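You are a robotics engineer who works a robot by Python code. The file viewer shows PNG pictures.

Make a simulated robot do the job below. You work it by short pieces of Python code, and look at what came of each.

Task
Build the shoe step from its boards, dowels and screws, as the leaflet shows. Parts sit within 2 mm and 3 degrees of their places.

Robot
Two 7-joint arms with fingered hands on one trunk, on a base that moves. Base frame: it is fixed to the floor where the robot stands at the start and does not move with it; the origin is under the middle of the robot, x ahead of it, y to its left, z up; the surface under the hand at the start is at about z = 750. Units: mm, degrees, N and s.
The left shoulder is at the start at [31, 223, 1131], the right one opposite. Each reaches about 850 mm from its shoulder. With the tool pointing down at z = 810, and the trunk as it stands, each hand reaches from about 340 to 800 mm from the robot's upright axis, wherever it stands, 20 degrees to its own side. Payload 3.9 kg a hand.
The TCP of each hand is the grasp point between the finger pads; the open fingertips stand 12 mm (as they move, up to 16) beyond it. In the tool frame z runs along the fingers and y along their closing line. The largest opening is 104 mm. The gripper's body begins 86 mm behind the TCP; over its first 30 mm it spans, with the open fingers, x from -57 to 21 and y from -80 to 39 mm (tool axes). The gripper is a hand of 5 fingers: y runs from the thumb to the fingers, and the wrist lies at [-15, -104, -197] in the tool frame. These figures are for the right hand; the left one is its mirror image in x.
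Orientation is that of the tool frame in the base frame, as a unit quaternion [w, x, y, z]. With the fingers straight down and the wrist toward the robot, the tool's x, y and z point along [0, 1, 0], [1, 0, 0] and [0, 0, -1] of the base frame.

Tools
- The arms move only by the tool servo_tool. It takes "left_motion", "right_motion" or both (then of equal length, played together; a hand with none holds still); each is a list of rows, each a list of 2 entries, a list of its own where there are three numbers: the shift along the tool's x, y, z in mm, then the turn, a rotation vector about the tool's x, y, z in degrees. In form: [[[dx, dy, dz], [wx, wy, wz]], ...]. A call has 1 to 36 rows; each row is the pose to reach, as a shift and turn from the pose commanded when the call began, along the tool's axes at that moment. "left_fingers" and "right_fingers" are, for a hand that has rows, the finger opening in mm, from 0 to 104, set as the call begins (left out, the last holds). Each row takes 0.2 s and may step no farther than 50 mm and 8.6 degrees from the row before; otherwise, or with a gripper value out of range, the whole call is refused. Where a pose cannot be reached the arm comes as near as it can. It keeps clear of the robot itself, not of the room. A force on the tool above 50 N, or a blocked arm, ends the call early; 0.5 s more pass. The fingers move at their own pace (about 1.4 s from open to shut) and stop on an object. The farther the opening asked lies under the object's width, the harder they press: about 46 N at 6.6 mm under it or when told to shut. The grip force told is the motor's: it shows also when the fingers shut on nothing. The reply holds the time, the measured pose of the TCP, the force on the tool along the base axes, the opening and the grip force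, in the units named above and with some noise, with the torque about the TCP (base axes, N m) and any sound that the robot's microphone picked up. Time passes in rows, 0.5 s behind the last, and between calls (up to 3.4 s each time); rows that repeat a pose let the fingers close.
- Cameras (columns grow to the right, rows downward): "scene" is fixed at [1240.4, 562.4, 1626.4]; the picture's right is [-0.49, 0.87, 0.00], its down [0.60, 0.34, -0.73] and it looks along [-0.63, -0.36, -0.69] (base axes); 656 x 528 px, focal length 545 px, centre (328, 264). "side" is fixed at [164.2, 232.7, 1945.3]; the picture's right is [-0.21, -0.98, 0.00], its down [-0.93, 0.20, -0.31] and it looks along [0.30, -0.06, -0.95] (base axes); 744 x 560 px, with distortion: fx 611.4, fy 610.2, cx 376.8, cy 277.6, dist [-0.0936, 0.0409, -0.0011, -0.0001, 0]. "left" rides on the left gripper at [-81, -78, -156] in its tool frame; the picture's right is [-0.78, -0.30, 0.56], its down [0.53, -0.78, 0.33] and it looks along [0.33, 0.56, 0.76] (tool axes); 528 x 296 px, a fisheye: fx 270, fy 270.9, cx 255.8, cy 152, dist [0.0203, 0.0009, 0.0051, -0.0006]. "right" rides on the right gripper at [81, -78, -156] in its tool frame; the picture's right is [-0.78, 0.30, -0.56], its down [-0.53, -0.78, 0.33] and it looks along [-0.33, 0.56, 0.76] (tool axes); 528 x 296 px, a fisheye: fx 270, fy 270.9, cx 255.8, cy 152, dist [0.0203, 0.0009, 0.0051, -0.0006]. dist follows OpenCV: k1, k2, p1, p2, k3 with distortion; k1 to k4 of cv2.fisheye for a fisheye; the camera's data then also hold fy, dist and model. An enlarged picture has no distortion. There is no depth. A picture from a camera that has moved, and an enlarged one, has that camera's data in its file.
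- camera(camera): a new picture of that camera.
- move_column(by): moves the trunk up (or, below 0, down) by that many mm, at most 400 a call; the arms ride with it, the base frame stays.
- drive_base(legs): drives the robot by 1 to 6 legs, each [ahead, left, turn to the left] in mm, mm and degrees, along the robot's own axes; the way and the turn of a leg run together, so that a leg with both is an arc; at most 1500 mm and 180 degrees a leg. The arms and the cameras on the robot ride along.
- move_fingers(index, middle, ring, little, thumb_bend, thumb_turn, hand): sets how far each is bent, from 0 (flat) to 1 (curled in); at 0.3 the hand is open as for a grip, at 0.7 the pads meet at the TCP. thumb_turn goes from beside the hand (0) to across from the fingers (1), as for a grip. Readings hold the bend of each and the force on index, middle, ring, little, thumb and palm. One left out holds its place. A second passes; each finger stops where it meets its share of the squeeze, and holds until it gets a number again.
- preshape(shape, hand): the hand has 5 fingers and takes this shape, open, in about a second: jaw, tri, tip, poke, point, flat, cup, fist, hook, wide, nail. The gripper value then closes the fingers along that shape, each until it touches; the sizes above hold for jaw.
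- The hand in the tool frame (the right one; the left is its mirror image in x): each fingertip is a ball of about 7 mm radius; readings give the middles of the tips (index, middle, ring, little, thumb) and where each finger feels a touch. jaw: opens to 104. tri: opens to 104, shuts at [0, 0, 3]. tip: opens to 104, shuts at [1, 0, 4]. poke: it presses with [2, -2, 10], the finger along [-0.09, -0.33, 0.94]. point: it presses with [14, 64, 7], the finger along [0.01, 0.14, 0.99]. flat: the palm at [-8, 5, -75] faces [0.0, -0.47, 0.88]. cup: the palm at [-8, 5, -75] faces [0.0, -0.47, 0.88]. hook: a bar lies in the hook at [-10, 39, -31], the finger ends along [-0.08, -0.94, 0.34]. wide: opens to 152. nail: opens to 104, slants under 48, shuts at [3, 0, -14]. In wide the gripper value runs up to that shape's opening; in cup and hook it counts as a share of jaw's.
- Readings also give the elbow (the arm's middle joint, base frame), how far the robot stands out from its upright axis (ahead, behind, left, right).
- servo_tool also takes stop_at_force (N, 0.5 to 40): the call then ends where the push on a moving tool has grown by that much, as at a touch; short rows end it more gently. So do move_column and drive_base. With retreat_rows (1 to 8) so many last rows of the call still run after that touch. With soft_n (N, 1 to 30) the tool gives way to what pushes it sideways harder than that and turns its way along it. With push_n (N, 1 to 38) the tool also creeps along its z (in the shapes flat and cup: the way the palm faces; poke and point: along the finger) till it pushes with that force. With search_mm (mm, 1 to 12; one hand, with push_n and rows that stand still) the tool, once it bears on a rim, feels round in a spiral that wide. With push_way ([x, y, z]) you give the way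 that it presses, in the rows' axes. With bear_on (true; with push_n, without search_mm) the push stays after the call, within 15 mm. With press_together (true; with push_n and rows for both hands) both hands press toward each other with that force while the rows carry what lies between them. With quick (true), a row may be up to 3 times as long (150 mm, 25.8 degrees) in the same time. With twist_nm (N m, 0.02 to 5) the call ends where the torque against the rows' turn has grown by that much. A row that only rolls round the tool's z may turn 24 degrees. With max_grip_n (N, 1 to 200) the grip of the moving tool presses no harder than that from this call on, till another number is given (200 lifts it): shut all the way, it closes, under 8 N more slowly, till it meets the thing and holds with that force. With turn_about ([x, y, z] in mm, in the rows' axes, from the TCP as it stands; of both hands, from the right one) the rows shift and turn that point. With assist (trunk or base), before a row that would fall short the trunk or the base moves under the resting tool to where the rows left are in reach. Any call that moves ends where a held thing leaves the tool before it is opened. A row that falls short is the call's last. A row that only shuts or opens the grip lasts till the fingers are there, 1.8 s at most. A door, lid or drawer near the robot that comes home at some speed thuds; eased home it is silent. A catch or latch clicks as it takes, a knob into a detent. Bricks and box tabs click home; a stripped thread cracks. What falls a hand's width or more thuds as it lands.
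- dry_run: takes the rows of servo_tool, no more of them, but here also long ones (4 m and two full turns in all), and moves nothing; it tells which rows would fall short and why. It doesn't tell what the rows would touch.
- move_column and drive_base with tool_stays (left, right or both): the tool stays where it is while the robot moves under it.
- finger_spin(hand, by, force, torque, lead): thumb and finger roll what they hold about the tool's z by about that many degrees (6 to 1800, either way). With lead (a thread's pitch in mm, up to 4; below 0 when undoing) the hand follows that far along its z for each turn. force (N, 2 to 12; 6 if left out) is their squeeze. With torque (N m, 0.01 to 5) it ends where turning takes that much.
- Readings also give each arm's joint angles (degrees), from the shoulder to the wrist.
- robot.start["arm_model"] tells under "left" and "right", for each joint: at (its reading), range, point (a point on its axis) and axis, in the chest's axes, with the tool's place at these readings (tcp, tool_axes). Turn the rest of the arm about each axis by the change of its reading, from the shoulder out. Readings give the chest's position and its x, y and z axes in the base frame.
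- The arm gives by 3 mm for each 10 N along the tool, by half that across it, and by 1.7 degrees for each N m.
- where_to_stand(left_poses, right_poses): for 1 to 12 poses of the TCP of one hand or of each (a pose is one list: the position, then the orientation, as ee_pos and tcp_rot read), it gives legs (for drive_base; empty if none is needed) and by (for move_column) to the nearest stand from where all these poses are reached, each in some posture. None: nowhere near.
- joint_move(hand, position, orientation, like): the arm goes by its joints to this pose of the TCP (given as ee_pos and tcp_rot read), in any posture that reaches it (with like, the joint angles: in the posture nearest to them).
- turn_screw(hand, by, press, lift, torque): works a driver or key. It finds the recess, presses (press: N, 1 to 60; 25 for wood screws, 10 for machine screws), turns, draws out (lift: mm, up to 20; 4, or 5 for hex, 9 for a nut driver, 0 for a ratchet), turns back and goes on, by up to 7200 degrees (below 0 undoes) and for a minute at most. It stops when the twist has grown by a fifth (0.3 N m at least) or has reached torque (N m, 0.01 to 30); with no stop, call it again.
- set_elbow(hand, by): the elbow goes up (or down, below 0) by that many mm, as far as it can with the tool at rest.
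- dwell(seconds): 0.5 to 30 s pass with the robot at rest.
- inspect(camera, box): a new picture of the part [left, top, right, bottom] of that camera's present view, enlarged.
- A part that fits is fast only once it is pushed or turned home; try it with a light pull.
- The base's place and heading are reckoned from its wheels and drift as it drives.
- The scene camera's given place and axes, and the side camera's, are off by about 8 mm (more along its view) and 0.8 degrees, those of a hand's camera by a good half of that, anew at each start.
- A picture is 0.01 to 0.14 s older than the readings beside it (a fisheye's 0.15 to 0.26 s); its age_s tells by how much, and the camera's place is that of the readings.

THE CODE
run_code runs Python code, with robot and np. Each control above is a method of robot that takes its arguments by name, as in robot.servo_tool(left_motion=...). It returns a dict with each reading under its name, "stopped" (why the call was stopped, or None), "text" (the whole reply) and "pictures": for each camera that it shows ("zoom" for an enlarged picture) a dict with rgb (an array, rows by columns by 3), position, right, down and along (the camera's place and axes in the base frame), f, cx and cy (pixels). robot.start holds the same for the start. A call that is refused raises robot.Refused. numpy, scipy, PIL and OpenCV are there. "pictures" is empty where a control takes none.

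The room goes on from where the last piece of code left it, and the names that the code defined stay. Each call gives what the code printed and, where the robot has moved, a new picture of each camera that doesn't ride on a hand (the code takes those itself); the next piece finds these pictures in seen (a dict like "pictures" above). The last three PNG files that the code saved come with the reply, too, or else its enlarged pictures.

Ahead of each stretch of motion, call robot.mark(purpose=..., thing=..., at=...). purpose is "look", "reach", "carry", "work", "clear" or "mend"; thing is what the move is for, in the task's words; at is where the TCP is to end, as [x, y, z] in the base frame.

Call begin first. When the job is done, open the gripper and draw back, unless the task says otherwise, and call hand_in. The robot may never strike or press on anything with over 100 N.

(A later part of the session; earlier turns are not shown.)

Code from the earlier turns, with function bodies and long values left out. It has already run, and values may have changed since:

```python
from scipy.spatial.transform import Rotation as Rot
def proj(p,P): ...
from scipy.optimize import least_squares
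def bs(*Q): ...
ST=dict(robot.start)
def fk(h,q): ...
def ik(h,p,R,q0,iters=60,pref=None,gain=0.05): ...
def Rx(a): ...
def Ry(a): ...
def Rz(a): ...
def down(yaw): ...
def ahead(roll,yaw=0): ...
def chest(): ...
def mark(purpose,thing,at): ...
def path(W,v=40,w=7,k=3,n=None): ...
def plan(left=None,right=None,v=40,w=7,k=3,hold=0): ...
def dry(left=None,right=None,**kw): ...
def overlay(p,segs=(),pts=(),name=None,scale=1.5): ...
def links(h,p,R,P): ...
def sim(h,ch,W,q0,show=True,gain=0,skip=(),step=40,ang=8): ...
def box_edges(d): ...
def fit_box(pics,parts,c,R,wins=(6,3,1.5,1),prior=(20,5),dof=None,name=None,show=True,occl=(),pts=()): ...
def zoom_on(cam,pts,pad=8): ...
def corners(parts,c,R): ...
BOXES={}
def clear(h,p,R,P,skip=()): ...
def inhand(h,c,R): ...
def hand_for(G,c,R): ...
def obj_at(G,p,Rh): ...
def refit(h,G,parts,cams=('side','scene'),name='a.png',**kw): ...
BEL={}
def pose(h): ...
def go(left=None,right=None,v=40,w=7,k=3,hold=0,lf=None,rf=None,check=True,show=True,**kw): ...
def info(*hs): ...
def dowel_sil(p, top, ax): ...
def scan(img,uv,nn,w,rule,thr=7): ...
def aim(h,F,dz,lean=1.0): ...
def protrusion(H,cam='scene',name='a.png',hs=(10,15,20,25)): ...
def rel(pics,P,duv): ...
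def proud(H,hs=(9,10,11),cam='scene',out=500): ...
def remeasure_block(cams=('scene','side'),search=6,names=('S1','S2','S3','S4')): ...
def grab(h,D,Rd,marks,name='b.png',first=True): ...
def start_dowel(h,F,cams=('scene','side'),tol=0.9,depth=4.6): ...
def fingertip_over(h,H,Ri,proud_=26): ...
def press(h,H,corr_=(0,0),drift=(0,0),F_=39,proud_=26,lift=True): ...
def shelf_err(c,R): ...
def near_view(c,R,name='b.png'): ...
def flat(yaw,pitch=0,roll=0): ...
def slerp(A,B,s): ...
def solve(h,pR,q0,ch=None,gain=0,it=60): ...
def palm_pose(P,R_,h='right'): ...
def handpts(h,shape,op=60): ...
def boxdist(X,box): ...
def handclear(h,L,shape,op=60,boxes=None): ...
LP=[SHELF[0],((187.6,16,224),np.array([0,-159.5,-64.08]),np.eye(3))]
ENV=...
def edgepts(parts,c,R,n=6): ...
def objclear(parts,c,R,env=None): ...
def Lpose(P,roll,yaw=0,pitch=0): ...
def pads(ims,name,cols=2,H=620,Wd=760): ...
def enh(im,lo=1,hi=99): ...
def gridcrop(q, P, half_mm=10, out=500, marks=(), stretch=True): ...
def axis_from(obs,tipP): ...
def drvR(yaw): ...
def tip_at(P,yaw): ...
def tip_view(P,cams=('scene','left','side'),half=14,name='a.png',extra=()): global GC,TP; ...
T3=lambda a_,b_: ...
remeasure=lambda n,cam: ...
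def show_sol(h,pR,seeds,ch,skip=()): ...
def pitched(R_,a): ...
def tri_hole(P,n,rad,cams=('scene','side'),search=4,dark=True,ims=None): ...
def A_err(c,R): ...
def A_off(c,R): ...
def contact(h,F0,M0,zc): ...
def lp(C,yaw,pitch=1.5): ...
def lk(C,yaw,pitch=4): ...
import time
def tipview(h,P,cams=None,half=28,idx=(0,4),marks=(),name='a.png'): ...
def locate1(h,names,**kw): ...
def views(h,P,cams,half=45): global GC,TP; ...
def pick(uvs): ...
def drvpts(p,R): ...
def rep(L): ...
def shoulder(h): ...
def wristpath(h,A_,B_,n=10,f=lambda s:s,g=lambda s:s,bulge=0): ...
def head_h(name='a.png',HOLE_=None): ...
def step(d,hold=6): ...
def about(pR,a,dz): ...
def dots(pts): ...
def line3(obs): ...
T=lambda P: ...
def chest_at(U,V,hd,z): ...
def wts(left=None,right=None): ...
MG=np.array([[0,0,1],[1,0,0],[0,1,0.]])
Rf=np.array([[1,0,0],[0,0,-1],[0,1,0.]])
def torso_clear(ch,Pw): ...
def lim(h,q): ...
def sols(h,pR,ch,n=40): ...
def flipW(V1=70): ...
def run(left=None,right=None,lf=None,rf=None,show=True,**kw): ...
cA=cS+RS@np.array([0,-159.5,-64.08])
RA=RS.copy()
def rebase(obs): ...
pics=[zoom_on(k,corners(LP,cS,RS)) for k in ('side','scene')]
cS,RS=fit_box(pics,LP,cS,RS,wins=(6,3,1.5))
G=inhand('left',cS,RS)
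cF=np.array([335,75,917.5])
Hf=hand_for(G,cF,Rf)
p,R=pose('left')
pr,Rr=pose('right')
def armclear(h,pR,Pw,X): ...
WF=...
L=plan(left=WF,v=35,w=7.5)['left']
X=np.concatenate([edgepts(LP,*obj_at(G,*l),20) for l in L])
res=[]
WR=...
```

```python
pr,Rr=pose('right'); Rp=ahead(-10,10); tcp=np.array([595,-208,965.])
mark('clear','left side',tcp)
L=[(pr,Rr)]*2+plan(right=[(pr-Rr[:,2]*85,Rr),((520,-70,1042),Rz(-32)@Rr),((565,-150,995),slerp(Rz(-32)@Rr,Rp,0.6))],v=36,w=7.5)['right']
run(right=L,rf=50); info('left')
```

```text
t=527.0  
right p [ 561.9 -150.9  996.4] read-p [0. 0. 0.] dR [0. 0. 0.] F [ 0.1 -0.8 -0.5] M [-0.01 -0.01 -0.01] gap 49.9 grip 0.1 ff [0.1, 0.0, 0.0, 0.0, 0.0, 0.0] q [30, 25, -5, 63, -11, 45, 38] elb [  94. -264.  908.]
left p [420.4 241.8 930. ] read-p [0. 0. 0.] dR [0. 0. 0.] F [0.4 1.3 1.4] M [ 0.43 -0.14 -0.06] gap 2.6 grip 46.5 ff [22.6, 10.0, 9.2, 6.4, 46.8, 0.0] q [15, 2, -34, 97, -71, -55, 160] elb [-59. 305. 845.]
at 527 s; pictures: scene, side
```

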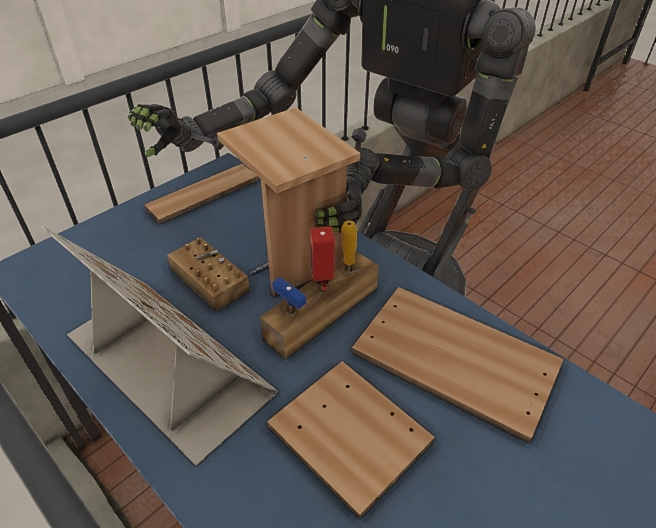

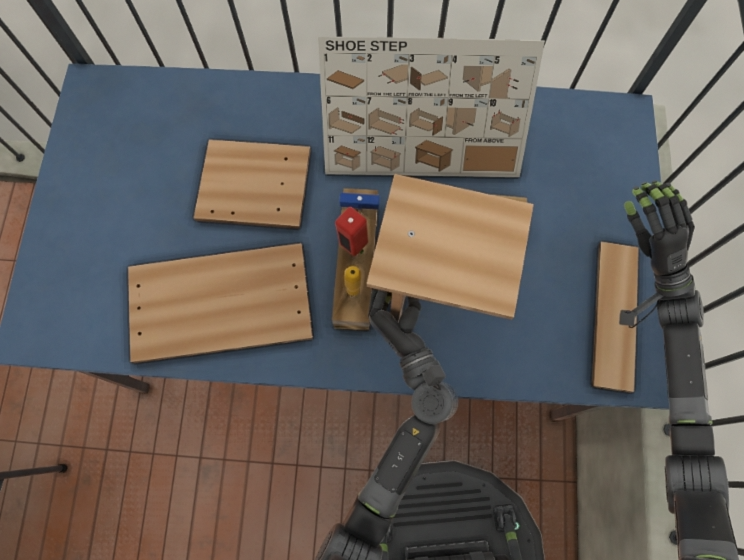

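```python
p,R=pose('left'); mark('carry','shelf with left side',Hf[0])
Ll=plan(left=[(p+[0,0,22],R)]+WF[1:2],v=18,w=4,k=3)['left']; Lr=plan(right=[(tcp,Rp)],v=15,w=5)['right']
run(left=Ll+[Ll[-1]]*1,right=Lr)
c,Rr_,G=refit('left',G,LP)
```

```text
t=530.6  
left p [365.7 129.1 957.9] read-p [0. 0. 0.] dR [0. 0. 0.] F [  0.5   0.1 -11. ] M [0.33 0.37 0.  ] gap 1.9 grip 46.3 ff [23.6, 9.9, 4.7, 5.6, 43.7, 2.0] q [25, -3, -60, 95, -70, -90, 161] elb [ -6. 274. 865.]
right p [ 596.2 -206.8  963.8] read-p [0. 0. 0.] dR [0. 0. 0.] F [-0.1  1.3 -0.5] M [ 0.04 -0.02  0.  ] gap 49.9 grip 0.0 ff [0.1, 0.1, 0.1, 0.1, 0.0, 0.0] q [33, 20, 4, 52, -12, 47, 21] elb [ 109. -235.  907.]
fit c [391.92 126.66 931.85] axes [[0.9943, -0.0012, -0.1063], [-0.1063, -0.0275, -0.994], [-0.0017, 0.9996, -0.0275]] n/med [(150, 0.2), (92, 1.06)]
in hand [25.7 -0.9 26.6] moved [-1.6  3.7  2.2] turned [-2.74  5.41 -0.36]
at 531 s; pictures: scene, side, a.png
```

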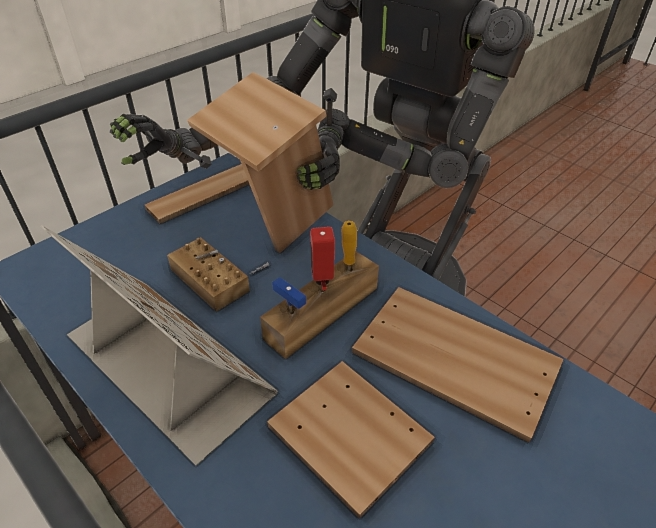

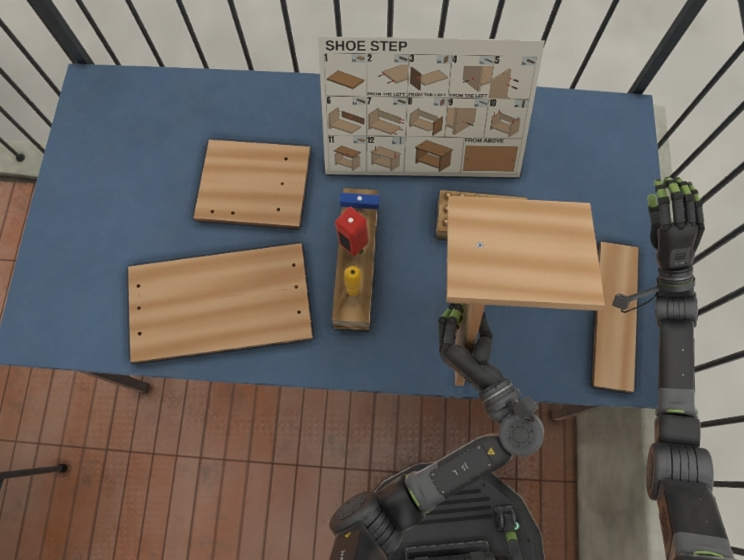

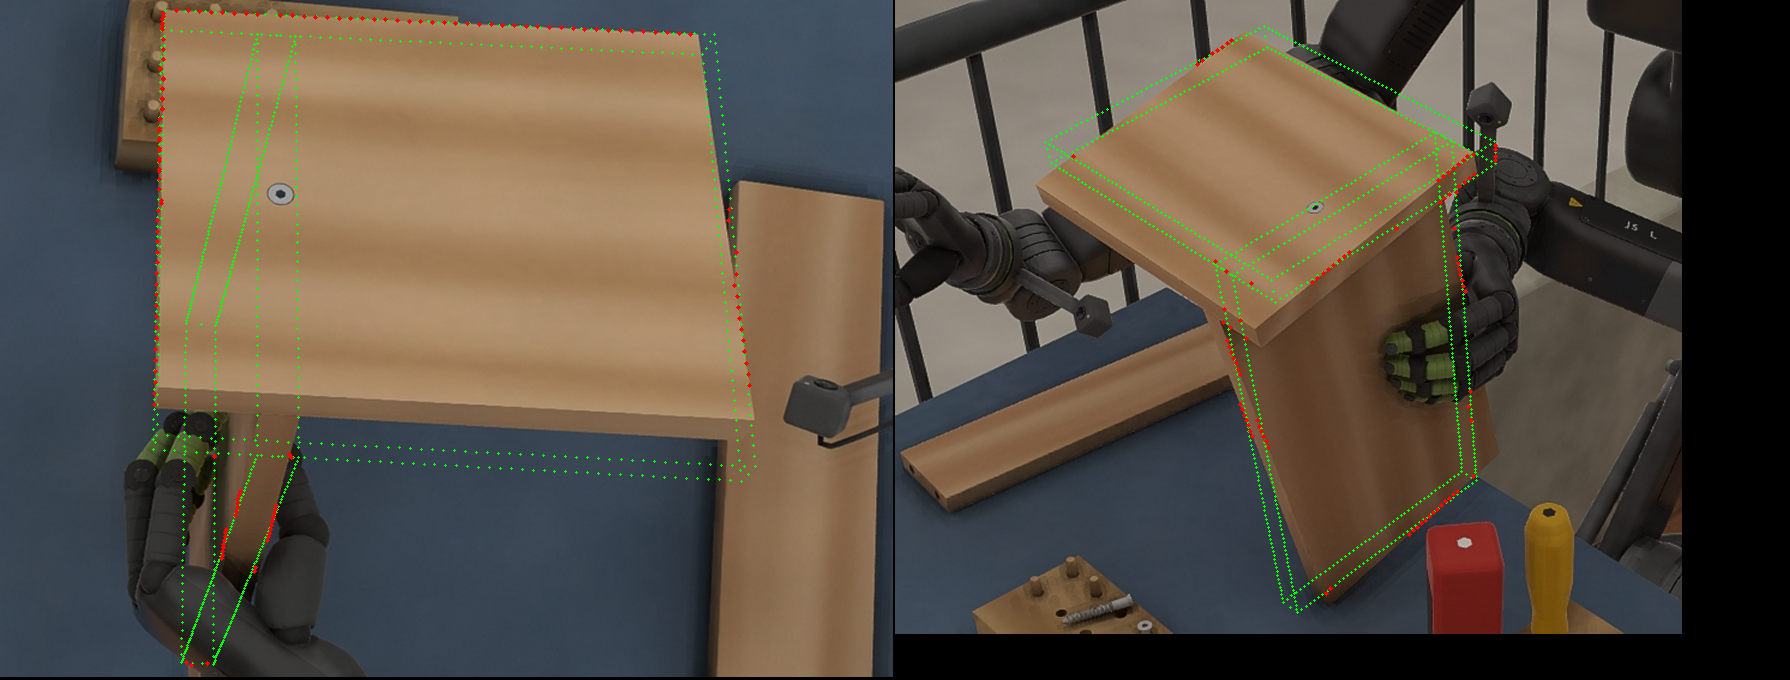

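```python
p,R=pose('left'); Q=Ry(9)
G1=(Q@G[0],Q@G[1]); c,Rr_,G=refit('left',G1,LP,wins=(14,10,6,3,1.5)); print(np.degrees(Rot.from_matrix(G[1]@MG).as_rotvec()).round(1), corners(LP,c,Rr_)[:,2].min(), ST['left_touch'])
```

```text
fit c [382.92 123.82 922.61] axes [[0.9665, -0.0151, -0.2564], [-0.2568, -0.0361, -0.9658], [0.0053, 0.9992, -0.0388]] n/med [(296, 0.09), (449, 0.09)]
in hand [35.1 -4.1 17.8] moved [ 5.5 -3.2 -4.4] turned [ 0.55 -0.28 -1.12]
[-2.4 14.1 -2.1] 751.9286518614346 [[-5.3, 5.4, 4.0], [11.2, 3.4, 3.8], [26.9, 3.6, -2.7], [42.5, 3.5, -12.2], [2.1, -10.7, 3.0]]
at 531 s; pictures: a.png
```

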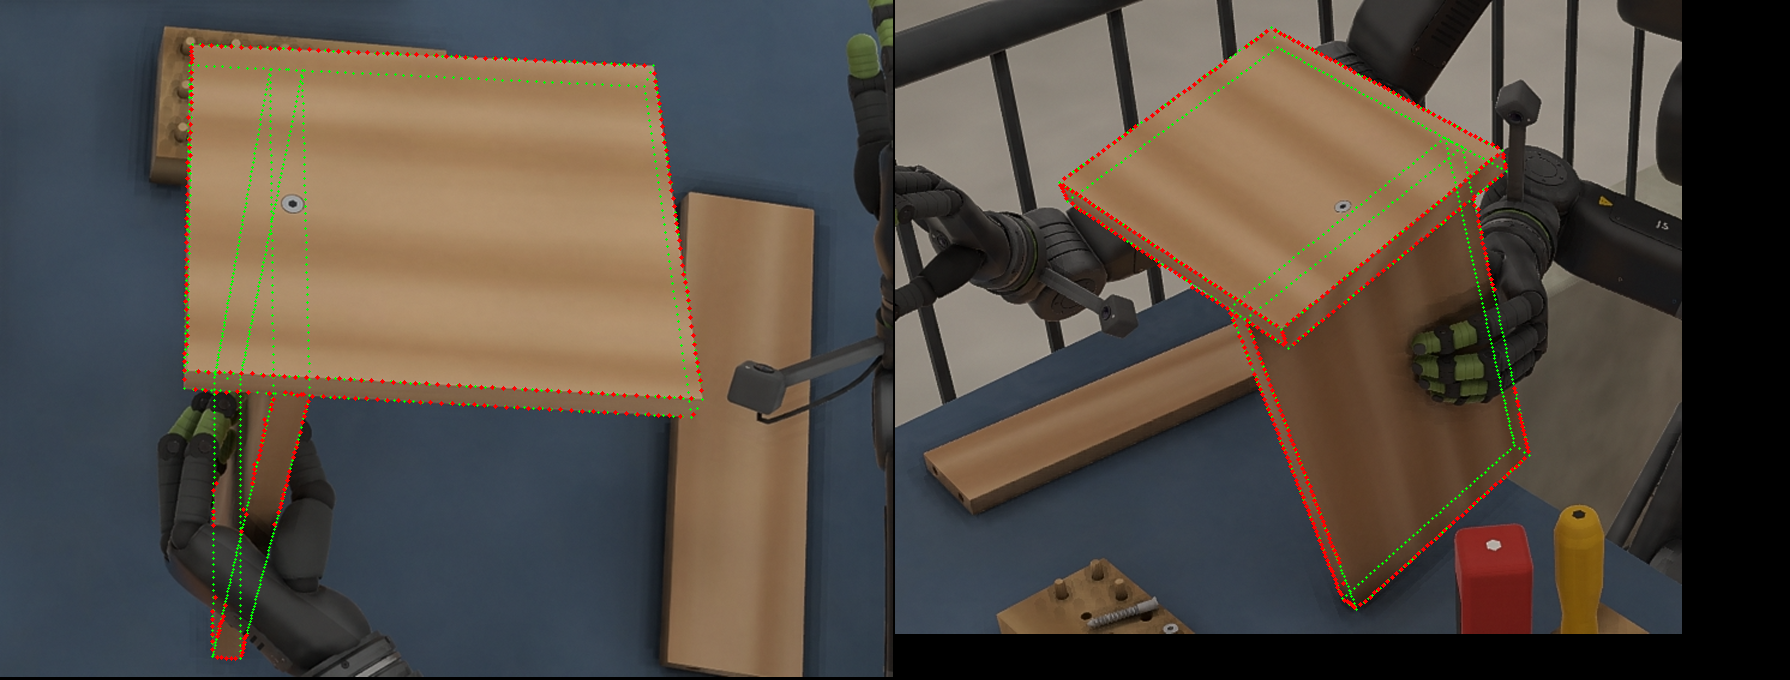

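```python
def swung(G,a,b=0):
    Q=Rz(b)@Ry(a); o=np.array([8,-3,3.]); return (o+Q@(G[0]-o),Q@G[1])
WF=[((345,112,995),Ry(-3)@ahead(-82,-2)),((320,95,1020),Ry(-5)@ahead(-55,0)),((310,90,1040),Ry(-5)@ahead(-15,0)),((308,88,1050),Ry(-5)@ahead(25,0)),((305,80,1030),Ry(-5)@ahead(62,0)),((305,72,990),Ry(-5)@ahead(92,0))]
L=plan(left=WF,v=28,w=6.5)['left']; print(len(L))
Pr=chest()[0]+fk('right',np.array(ST['right_joint angles']))[2]@chest()[1].T
for a,b in((0,0),(-14,0),(-28,0),(-28,-25),(0,10)):
    Gs=swung(G,a,b); Ls=L if a==0 else L[len(L)//2:]
    X=np.concatenate([edgepts(LP,*obj_at(Gs,*l),25) for l in Ls]); print(a,b,min(objclear(LP,*obj_at(Gs,*l)) for l in Ls[3:]),[objclear(LP,*obj_at(Gs,*l))[0] for l in Ls[:3]],armclear('right',pose('right'),Pr,X),X[:,0].max().round(0),X[:,0].min().round(0))
q,log=sim('left',chest(),[pose('left')]+WF,np.array(ST['left_joint angles']),skip=('A','shelf')); dry(left=WF,v=28,w=6.5)
```

```text
31
0 0 (12, 'tools') [10, 24, 42] (78, 'cam') 511.0 181.0
-14 0 (49, 'tools') [68, 89, 84] (101, 'cam') 451.0 219.0
-28 0 (48, 'rack') [72, 90, 86] (78, 'cam') 466.0 202.0
-28 -25 (28, 'table') [50, 50, 54] (62, 'cam') 471.0 198.0
0 10 (11, 'tools') [12, 28, 50] (75, 'cam') 510.0 181.0
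  [345. 112. 995.] [ 27  -4 -64  97 -78 -94 155] err 0.0 elbow [  2. 270. 871.] clear (151, 'wrist', 'table')
  [ 320.   95. 1020.] [ 30   0 -73  97 -90 -95 136] err 0.0 elbow [ 14. 293. 877.] clear (154, 'wrist', 'table')
  [ 310.   90. 1040.] [ 36  12 -80 104 -95 -82 107] err 0.0 elbow [ 29. 365. 896.] clear (145, 'wrist', 'table')
  [ 308.   88. 1050.] [ 44  25 -83 115 -87 -63  75] err 0.0 elbow [ 39. 438. 937.] clear (149, 'wrist', 'table')
  [ 305.   80. 1030.] [ 52  32 -88 123 -65 -49  36] err 0.0 elbow [ 51. 476. 979.] clear (155, 'cam', 'table')
  [305.  72. 990.] [ 64  31 -98 126 -40 -52   2] err 0.0 elbow [  84.  477. 1021.] clear (147, 'cam', 'table')
dry 31 rows: ['every row is in reach']
at 531 s; pictures: scene, side
```

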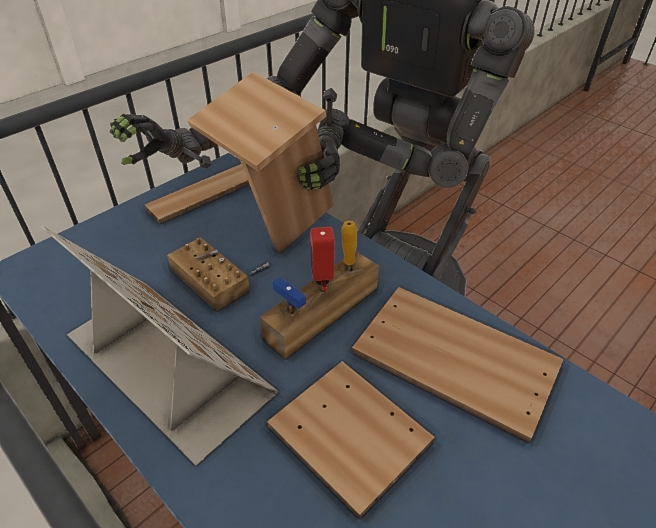

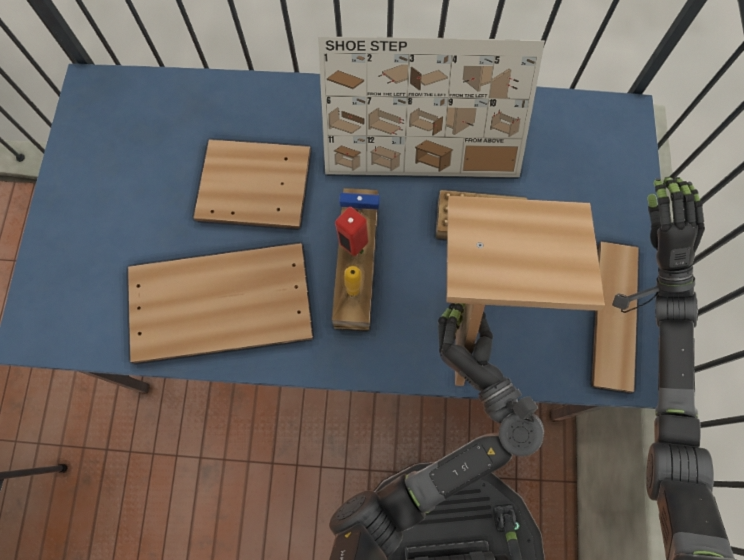

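```python
WF=[((345,108,997),Ry(-3)@ahead(-82,-2)),((318,80,1025),Ry(-5)@ahead(-55,0)),((308,74,1045),Ry(-5)@ahead(-15,0)),((306,74,1052),Ry(-5)@ahead(25,0)),((305,74,1032),Ry(-5)@ahead(62,0)),((305,72,990),Ry(-5)@ahead(92,0))]
go(left=WF,v=28,w=6.5,hold=2); print(ST['left_touch'])
p,R=pose('left'); pics=[zoom_on(k,np.array([[200,-80,750],[500,-80,750],[500,300,750],[200,300,750],[300,50,1200]])) for k in('side','scene')]
pads([overlay(q,[(c_+R_@(c0+R0@a_),c_+R_@(c0+R0@b_)) for c_,R_ in[obj_at(G,p,R)] for d,c0,R0 in LP for a_,b_,_,_ in box_edges(d)],scale=1) for q in pics],'a.png')
```

```text
t=538.4  {'left_mean force': [0.22, -0.05, -10.98], 'right_mean force': [0.02, -0.03, 0.1]}
left p [305.  72. 990.] read-p [ 0.1 -0.7  1.2] dR [-0.4 -0.3 -0. ] F [ -0.4   0.5 -10.6] M [-0.09  0.21  0.  ] gap 2.7 grip 45.8 ff [33.5, 9.4, 1.3, 0.0, 47.8, 0.0] q [71, 29, -106, 126, -41, -57, 9] elb [ 103.  473. 1050.]
[[-8.6, 9.6, 5.1], [8.5, 4.3, 3.1], [25.1, -1.2, -0.7], None, [-8.9, -6.7, 1.9]]
at 538 s; pictures: scene, side, a.png
```

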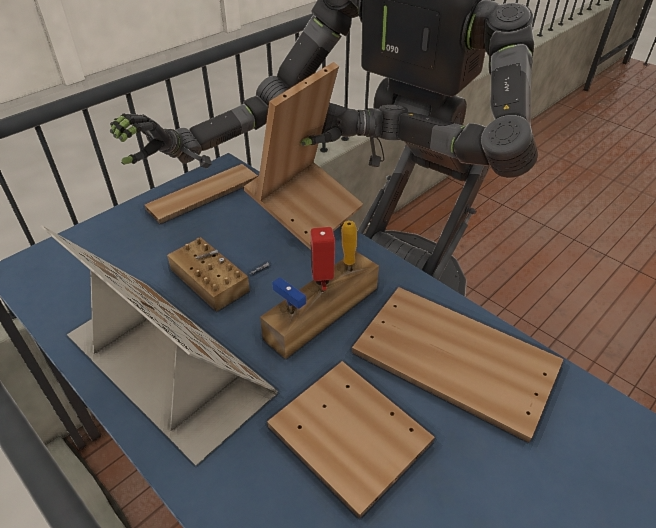

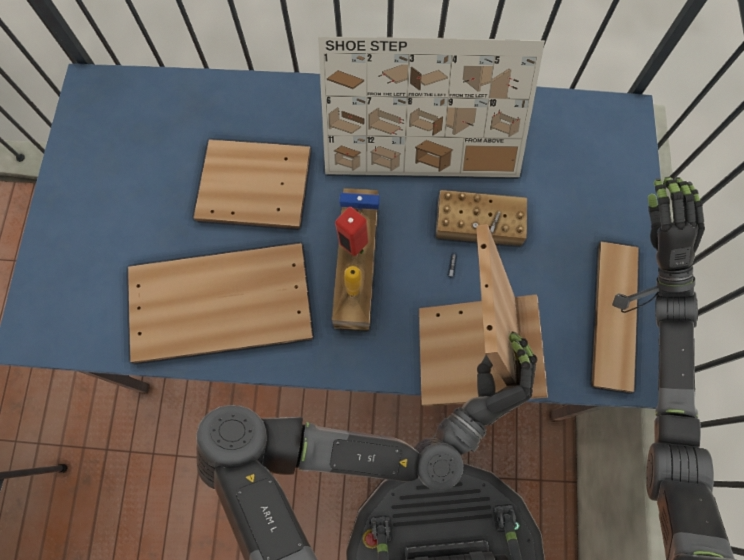

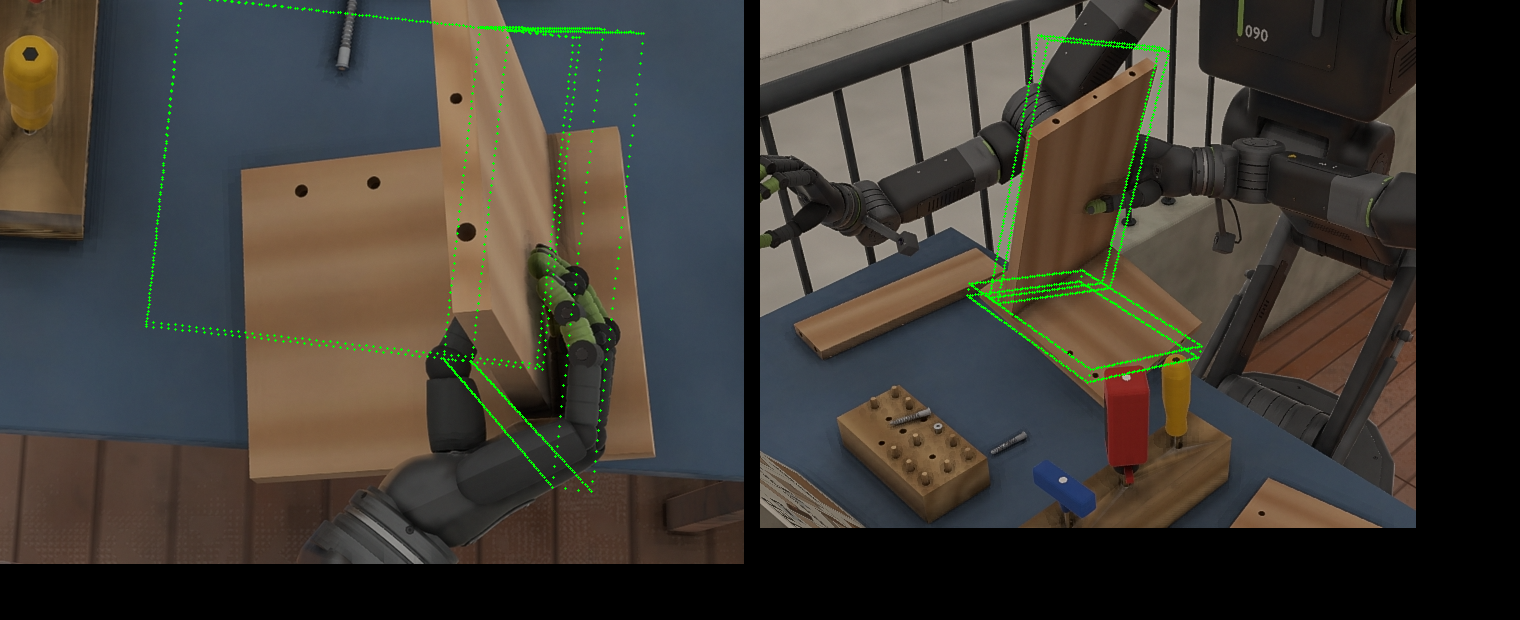

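```python
def pnp_obj(items,c,R):
    def f(x):
        Rn=Rot.from_rotvec(np.radians(x[3:])).as_matrix()@R
        return np.concatenate([proj(q,bs(c+x[:3]+Rn@np.array(X,float)))[0]-np.array(uv,float) for q,uv,X in items])
    s=least_squares(f,np.zeros(6),loss='soft_l1',f_scale=4); print('res',np.abs(s.fun).round(0)); return c+s.x[:3],Rot.from_rotvec(np.radians(s.x[3:])).as_matrix()@R
a,b=pics
items=[(a,(301,190),(76,-151.5,-138.8)),(a,(373,182),(76,-151.5,-94.8)),(a,(241,170),(93.8,-151.5,-176.08)),(a,(466,232),(-59.85,151.5,0)),(a,(456,98),(0,151.5,0)),(b,(1055-760,121),(59.85,151.5,0)),(b,(1132-760,73),(-59.85,151.5,0)),(b,(1095-760,375),(76,-151.5,-138.8))]
c,Rr_=pnp_obj(items,*obj_at(swung(G,-28,-15),p,R))
c,Rr_,G=refit('left',inhand('left',c,Rr_),LP,wins=(8,5,3,1.5)); print(np.degrees(Rot.from_matrix(G[1]@MG).as_rotvec()).round(1),np.degrees(Rot.from_matrix(Rr_@Rf.T).as_rotvec()).round(1), corners(LP,c,Rr_).round(0)[8:])
```

```text
res [0. 0. 1. 0. 1. 1. 0. 0. 0. 0. 0. 0. 0. 0. 1. 0.]
fit c [ 331.48   80.09 1006.63] axes [[0.9936, 0.0627, -0.0939], [0.0679, 0.3334, 0.9404], [0.0902, -0.9407, 0.327]] n/med [(384, 0.15), (470, 0.18)]
in hand [14.  -8.6 27.8] moved [-0.3  0.1  0.1] turned [ 0.01  0.06 -0.04]
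[  5.2  -9.8 -21.1] [-19.3   4.7   4.5] [[211. 184. 800.]
 [397. 196. 783.]
 [231. -27. 874.]
 [418. -15. 856.]
 [212. 189. 815.]
 [399. 201. 798.]
 [232. -21. 889.]
 [419. -10. 871.]]
at 538 s; pictures: a.png
```

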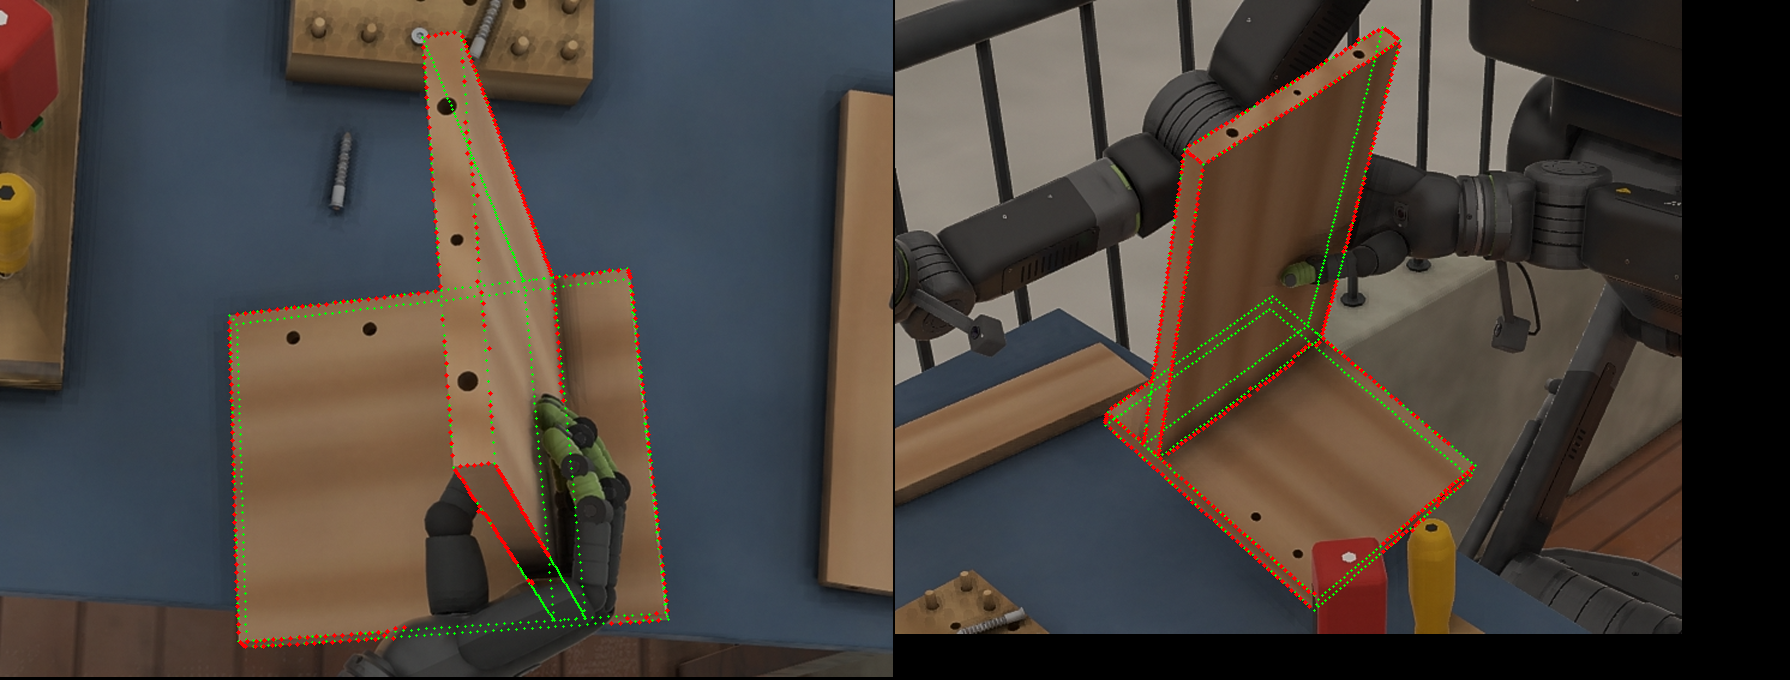

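```python
p,R=pose('left'); tL=-G[1].T@G[0]; print('TCP in L',tL.round(1))
E=np.array([0,-167.5,-176.08]); Ew=cF+Rf@E
def Lpose(a,dz=0): R_=Rx(-a)@Rf; return Ew+[0,0,dz]-R_@E,R_
H1=hand_for(G,*Lpose(19.3,0)); print(np.degrees(Rot.from_matrix(H1[1]@R.T).as_rotvec()).round(1),H1[0])
Rend=Rf@(Ry(-9.8)@MG.T).T; W=[(H1[0]+[0,0,14],H1[1]),H1]
for s in(0.33,0.66,1.0):
    c_,R_=Lpose(19.3*(1-s),0); W.append((c_+R_@(tL*[1,1,1-s]+[0,0,3*s])+[0,0,1.0*s],slerp(H1[1],Rend,s)))
print([w[0].round(0) for w in W],np.degrees(Rot.from_matrix(Rend@H1[1].T).as_rotvec()).round(1))
q,log=sim('left',chest(),[pose('left')]+W,np.array(ST['left_joint angles']),skip=('A','shelf'))
```

```text
TCP in L [-25.3 -20.1  -0.2]
[ 0.  -5.4 -3.6] [309.74 133.81 947.22]
[array([310., 134., 961.]), array([310., 134., 947.]), array([310., 112., 934.]), array([310.,  91., 917.]), array([310.,  72., 898.])] [-2.2  0.7  3.2]
  [310. 134. 961.] [  67   42 -108  121  -66  -45   26] err 0.0 elbow [  51.  527. 1048.] clear (101, 'cam', 'table')
  [310. 134. 947.] [  65   42 -108  119  -69  -46   27] err 0.0 elbow [  50.  524. 1041.] clear (89, 'cam', 'table')
  [310. 112. 934.] [  63   37 -108  117  -67  -49   25] err 0.0 elbow [  62.  502. 1023.] clear (79, 'cam', 'table')
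  [310.  91. 917.] [  60   32 -108  113  -67  -52   23] err 0.0 elbow [  71.  480. 1004.] clear (68, 'cam', 'table')
  [310.  72. 898.] [  57   28 -108  109  -68  -54   23] err 0.0 elbow [ 75. 458. 986.] clear (57, 'cam', 'table')
at 538 s; pictures: none, as the robot has not moved
```

```python
L=plan(left=W[:1],v=16,w=2,k=2)['left'][:-1]+path([W[0]]+W[1:],v=8,w=2,k=2)
run(left=L+[L[-1]]*2)
print(ST['left_touch'])
cS,RS=fit_box([zoom_on(k,corners(LP,cF,Rf)) for k in ('side','scene')],LP,cF,Rf,wins=(14,10,6,3,1.5),name='a.png'); print(corners(LP,cS,RS).round(1)[8:12])
```

```text
t=542.9  {'left_mean force': [-1.13, -0.1, -6.09], 'right_mean force': [0.32, -0.06, 0.11]}
left p [307.8  71.7 898.3] read-p [0. 0. 0.] dR [0. 0. 0.] F [-0.9 -1.2 -6.7] M [ 0.45 -0.02  0.19] gap 2.7 grip 46.1 ff [22.7, 10.4, 11.5, 5.6, 49.3, 0.0] q [58, 27, -109, 109, -68, -55, 24] elb [ 80. 456. 989.]
[[-7.2, 5.9, 4.1], [10.4, 4.1, 3.1], [27.4, 3.9, 2.0], [42.2, 5.3, -11.6], [-1.7, -11.4, 2.8]]
fit c [334.7   75.24 921.52] axes [[0.9998, 0.0222, -0.0005], [-0.0, 0.0222, 0.9998], [0.0222, -0.9995, 0.0222]] n/med [(370, 0.08), (456, 0.22)]
[[237.  245.4 750.2]
 [424.6 249.6 750.1]
 [242.   21.5 755.2]
 [429.5  25.7 755.1]]
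at 543 s; pictures: scene, side, a.png
```

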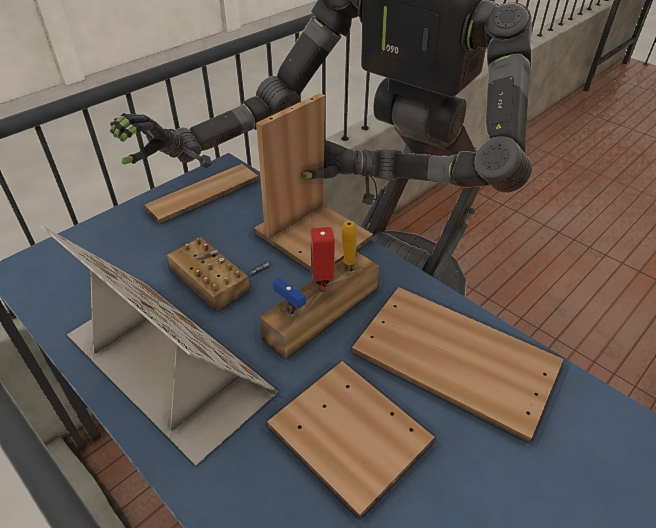

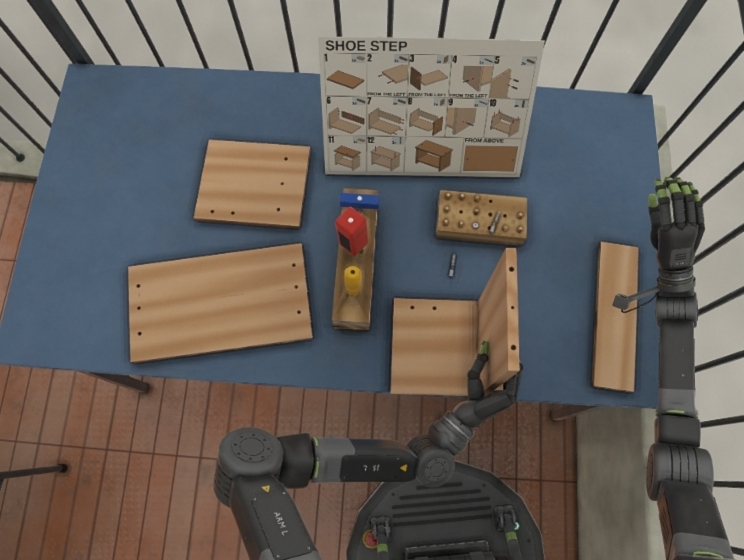

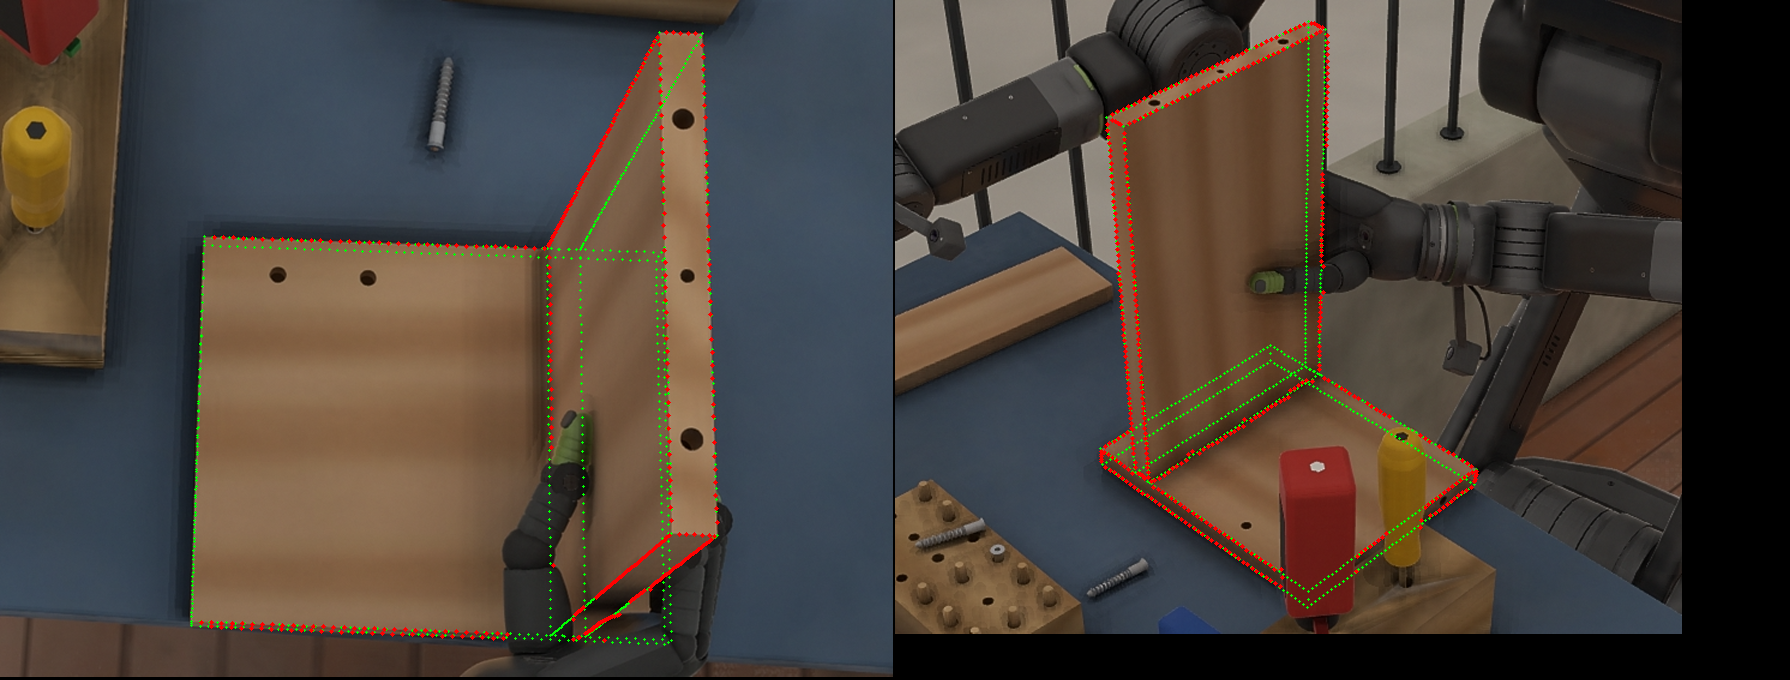

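```python
p,R=pose('left')
go(left=[(p+[0,-3,-5.5],Rx(1.2)@R)],v=2.5,k=1,hold=2)
cS,RS=fit_box([zoom_on(k,corners(LP,cS,RS)) for k in ('side','scene')],LP,cS,RS,wins=(6,3,1.5)); print(corners(LP,cS,RS).round(1)[8:12])
def setL(c,R):
    global cS,RS,cA,RA
    cS,RS=c,R; cA=cS+RS@np.array([0,-159.5,-64.08]); RA=RS.copy(); BOXES['A']=(BOXES['A'][0],cA,RA); BOXES['shelf']=(BOXES['shelf'][0],cS,RS)
setL(cS,RS)
RAIL=[((303,80,16),np.zeros(3),np.eye(3))]; d_,cR,RR=BOXES['rail']
cR,RR=fit_box([zoom_on(k,corners(RAIL,cR,RR)) for k in ('side','scene')],RAIL,cR,RR,wins=(10,6,3,1.5),name='a.png',dof=[1,1,0,0,0,1]); BOXES['rail']=(d_,cR,RR); ENV['rail']=BOXES['rail']
```

```text
t=544.1  {'left_mean force': [-1.37, 0.91, -5.22], 'right_mean force': [0.23, 0.28, -0.39]}
left p [307.8  68.7 892.8] read-p [1.8 0.1 2.1] dR [-0.4  0.1  0.3] F [-1.   0.7 -5.8] M [0.41 0.03 0.17] gap 2.2 grip 46.0 ff [22.3, 10.3, 10.8, 4.9, 48.7, 0.0] q [58, 27, -109, 108, -67, -55, 22] elb [ 76. 454. 987.]
fit c [334.67  71.73 918.11] axes [[0.9998, 0.0176, -0.0001], [0.0001, 0.0019, 1.0], [0.0176, -0.9998, 0.0019]] n/med [(373, 0.08), (465, 0.25)]
[[237.8 245.8 750.3]
 [425.3 249.1 750.3]
 [241.7  21.9 750.7]
 [429.3  25.2 750.7]]
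fit c [ 419.3 -200.2  758. ] axes [[0.9959, -0.0904, 0.0], [0.0904, 0.9959, 0.0], [0.0, 0.0, 1.0]] n/med [(246, 0.29), (251, 0.31)]
at 544 s; pictures: scene, side, a.png
```

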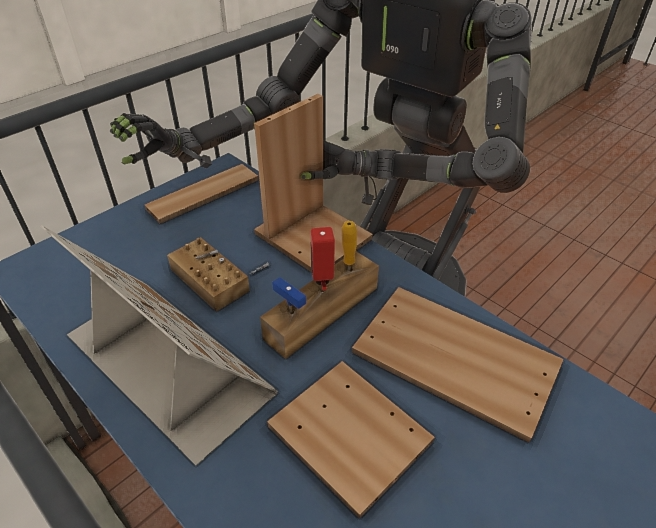

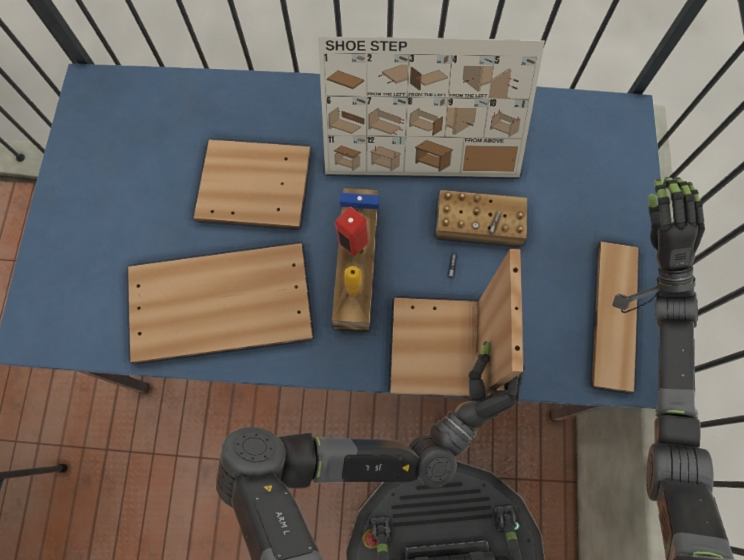

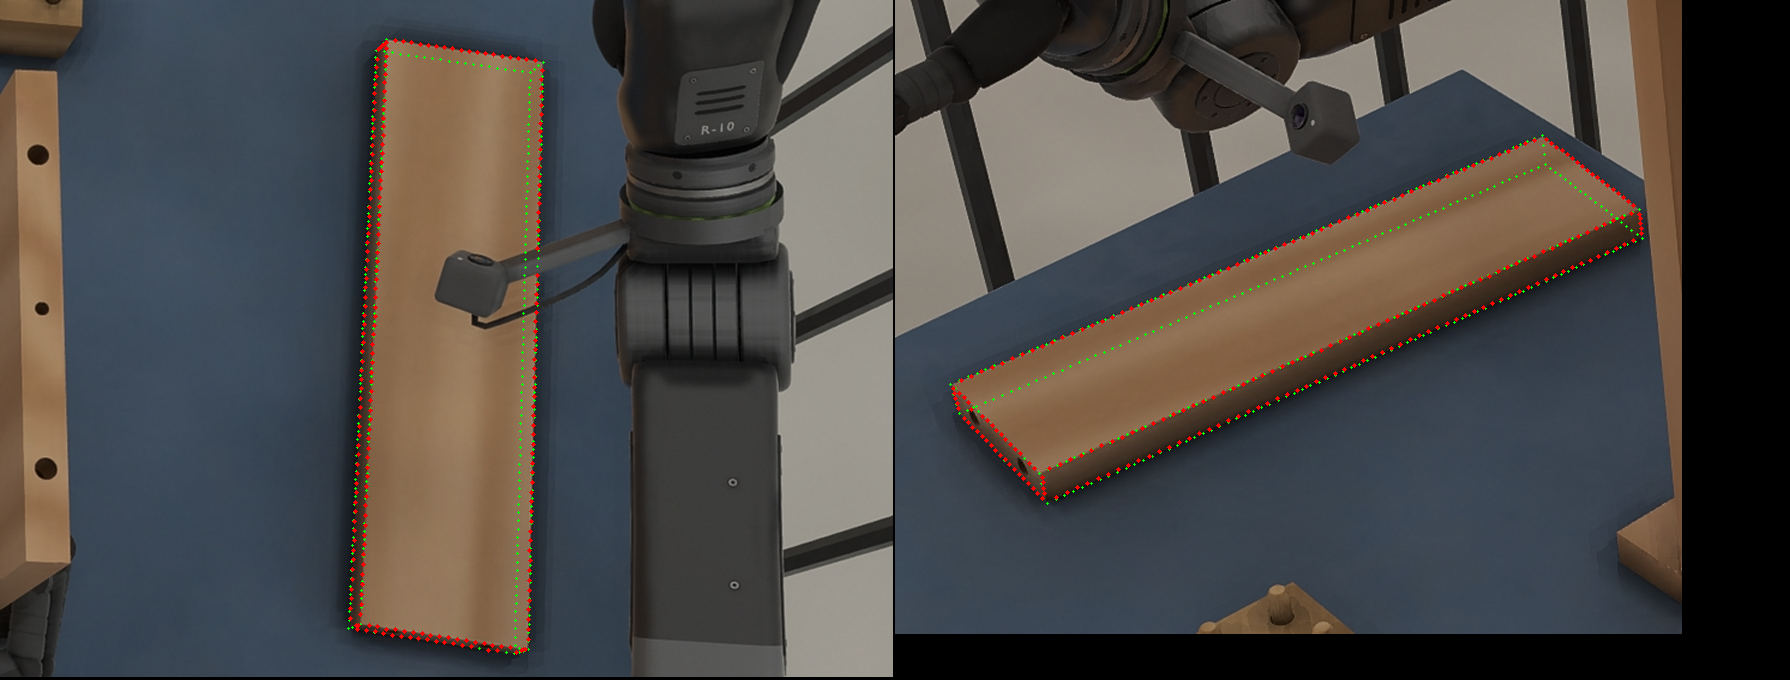

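```python
def nullscan(h,pR,ch,seed,n=9,st=9):
    q,e=solve(h,pR,seed,ch,gain=0.05,it=25)
    if e>1: return []
    t,R_=(np.array(pR[0],float)-ch[0])@ch[1],ch[1].T@pR[1]; out=[q]
    for sg in(1,-1):
        qq=q.copy(); prev=None
        for i in range(n):
            t1,R1,P,A=fk(h,qq); J=np.r_[np.cross(A,t1-P).T/200,A.T]; nv=np.linalg.svd(J)[2][-1]
            nv=nv*(sg*np.sign(nv[np.argmax(np.abs(nv[:3]))]) if prev is None else np.sign(nv@prev)); prev=nv
            qq,e,ea,P=ik(h,t,R_,qq+st*nv/np.abs(nv).max(),3,gain=0)
            if e+3*ea>1 or lim(h,qq)<4: break
            out.append(qq)
    return out
def best(h,pR,ch,seed,skip=()):
    res=[]
    for q in nullscan(h,pR,ch,seed):
        Pw=ch[0]+fk(h,q)[2]@ch[1].T; tc=torso_clear(ch,Pw)+45; cl=clear(h,np.array(pR[0],float),pR[1],Pw,skip); res.append((min(lim(h,q)*2,(q[3]-15)*2,tc,cl[0]+10),lim(h,q),tc,cl,q.round(0).astype(int).tolist(),Pw[3].round(0).tolist()))
    return max(res) if res else (-99,)
RH1=cS+RS@np.array([76,-151.5,-94.8]); RH2=cS+RS@np.array([76,-151.5,-138.8]); print(RH1,RH2)
sL=np.array([55,35,-50,90,55,-55,10.]); sRd=np.array([40,0,-40,90,-10,70,-20.]); sRh=np.array([25,5,-50,90,-20,70,-70.])
PO=[('left',((577,125,810),down(-50)),sL,('block',)),('left',(RH1+[0,0,25],down(-30)),sL,(('A','hand'),)),('left',(RH2+[0,0,25],down(-30)),sL,(('A','hand'),)),
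    ('right',((419,-200,762),down(-95)),sRd,('rail',)),('right',((405,190,930),ahead(90,0)),sRh,())]
t0=time.time(); out=[]
for U in(-70,-10):
 for V in(130,200,270):
  for hd in(-20,0):
    ch=chest_at(U,V,hd,1165); b=[best(h,pR,ch,s,sk) for h,pR,s,sk in PO]; out.append(((U,V,hd),b)); print(U,V,hd,[int(x[0]) for x in b])
print(time.time()-t0)
```

```text
[408.98 167.57 766.42] [408.2  211.57 766.34]
-70 130 -20 [42, 45, 29, 56, -99]
-70 130 0 [46, 45, 29, 50, 12]
-70 200 -20 [38, 45, 29, 60, 14]
-70 200 0 [14, 45, 29, 56, 24]
-70 270 -20 [36, 45, 29, 60, 36]
-70 270 0 [-99, 45, 29, 60, 42]
-10 130 -20 [38, 30, 26, 50, -99]
-10 130 0 [42, 45, 29, 44, 2]
-10 200 -20 [36, 42, 29, 58, 22]
-10 200 0 [40, 45, 29, 52, 18]
-10 270 -20 [32, 45, 29, 60, 36]
-10 270 0 [28, 45, 29, 58, 21]
7.6708056926727295
at 544 s; pictures: none, as the robot has not moved
```

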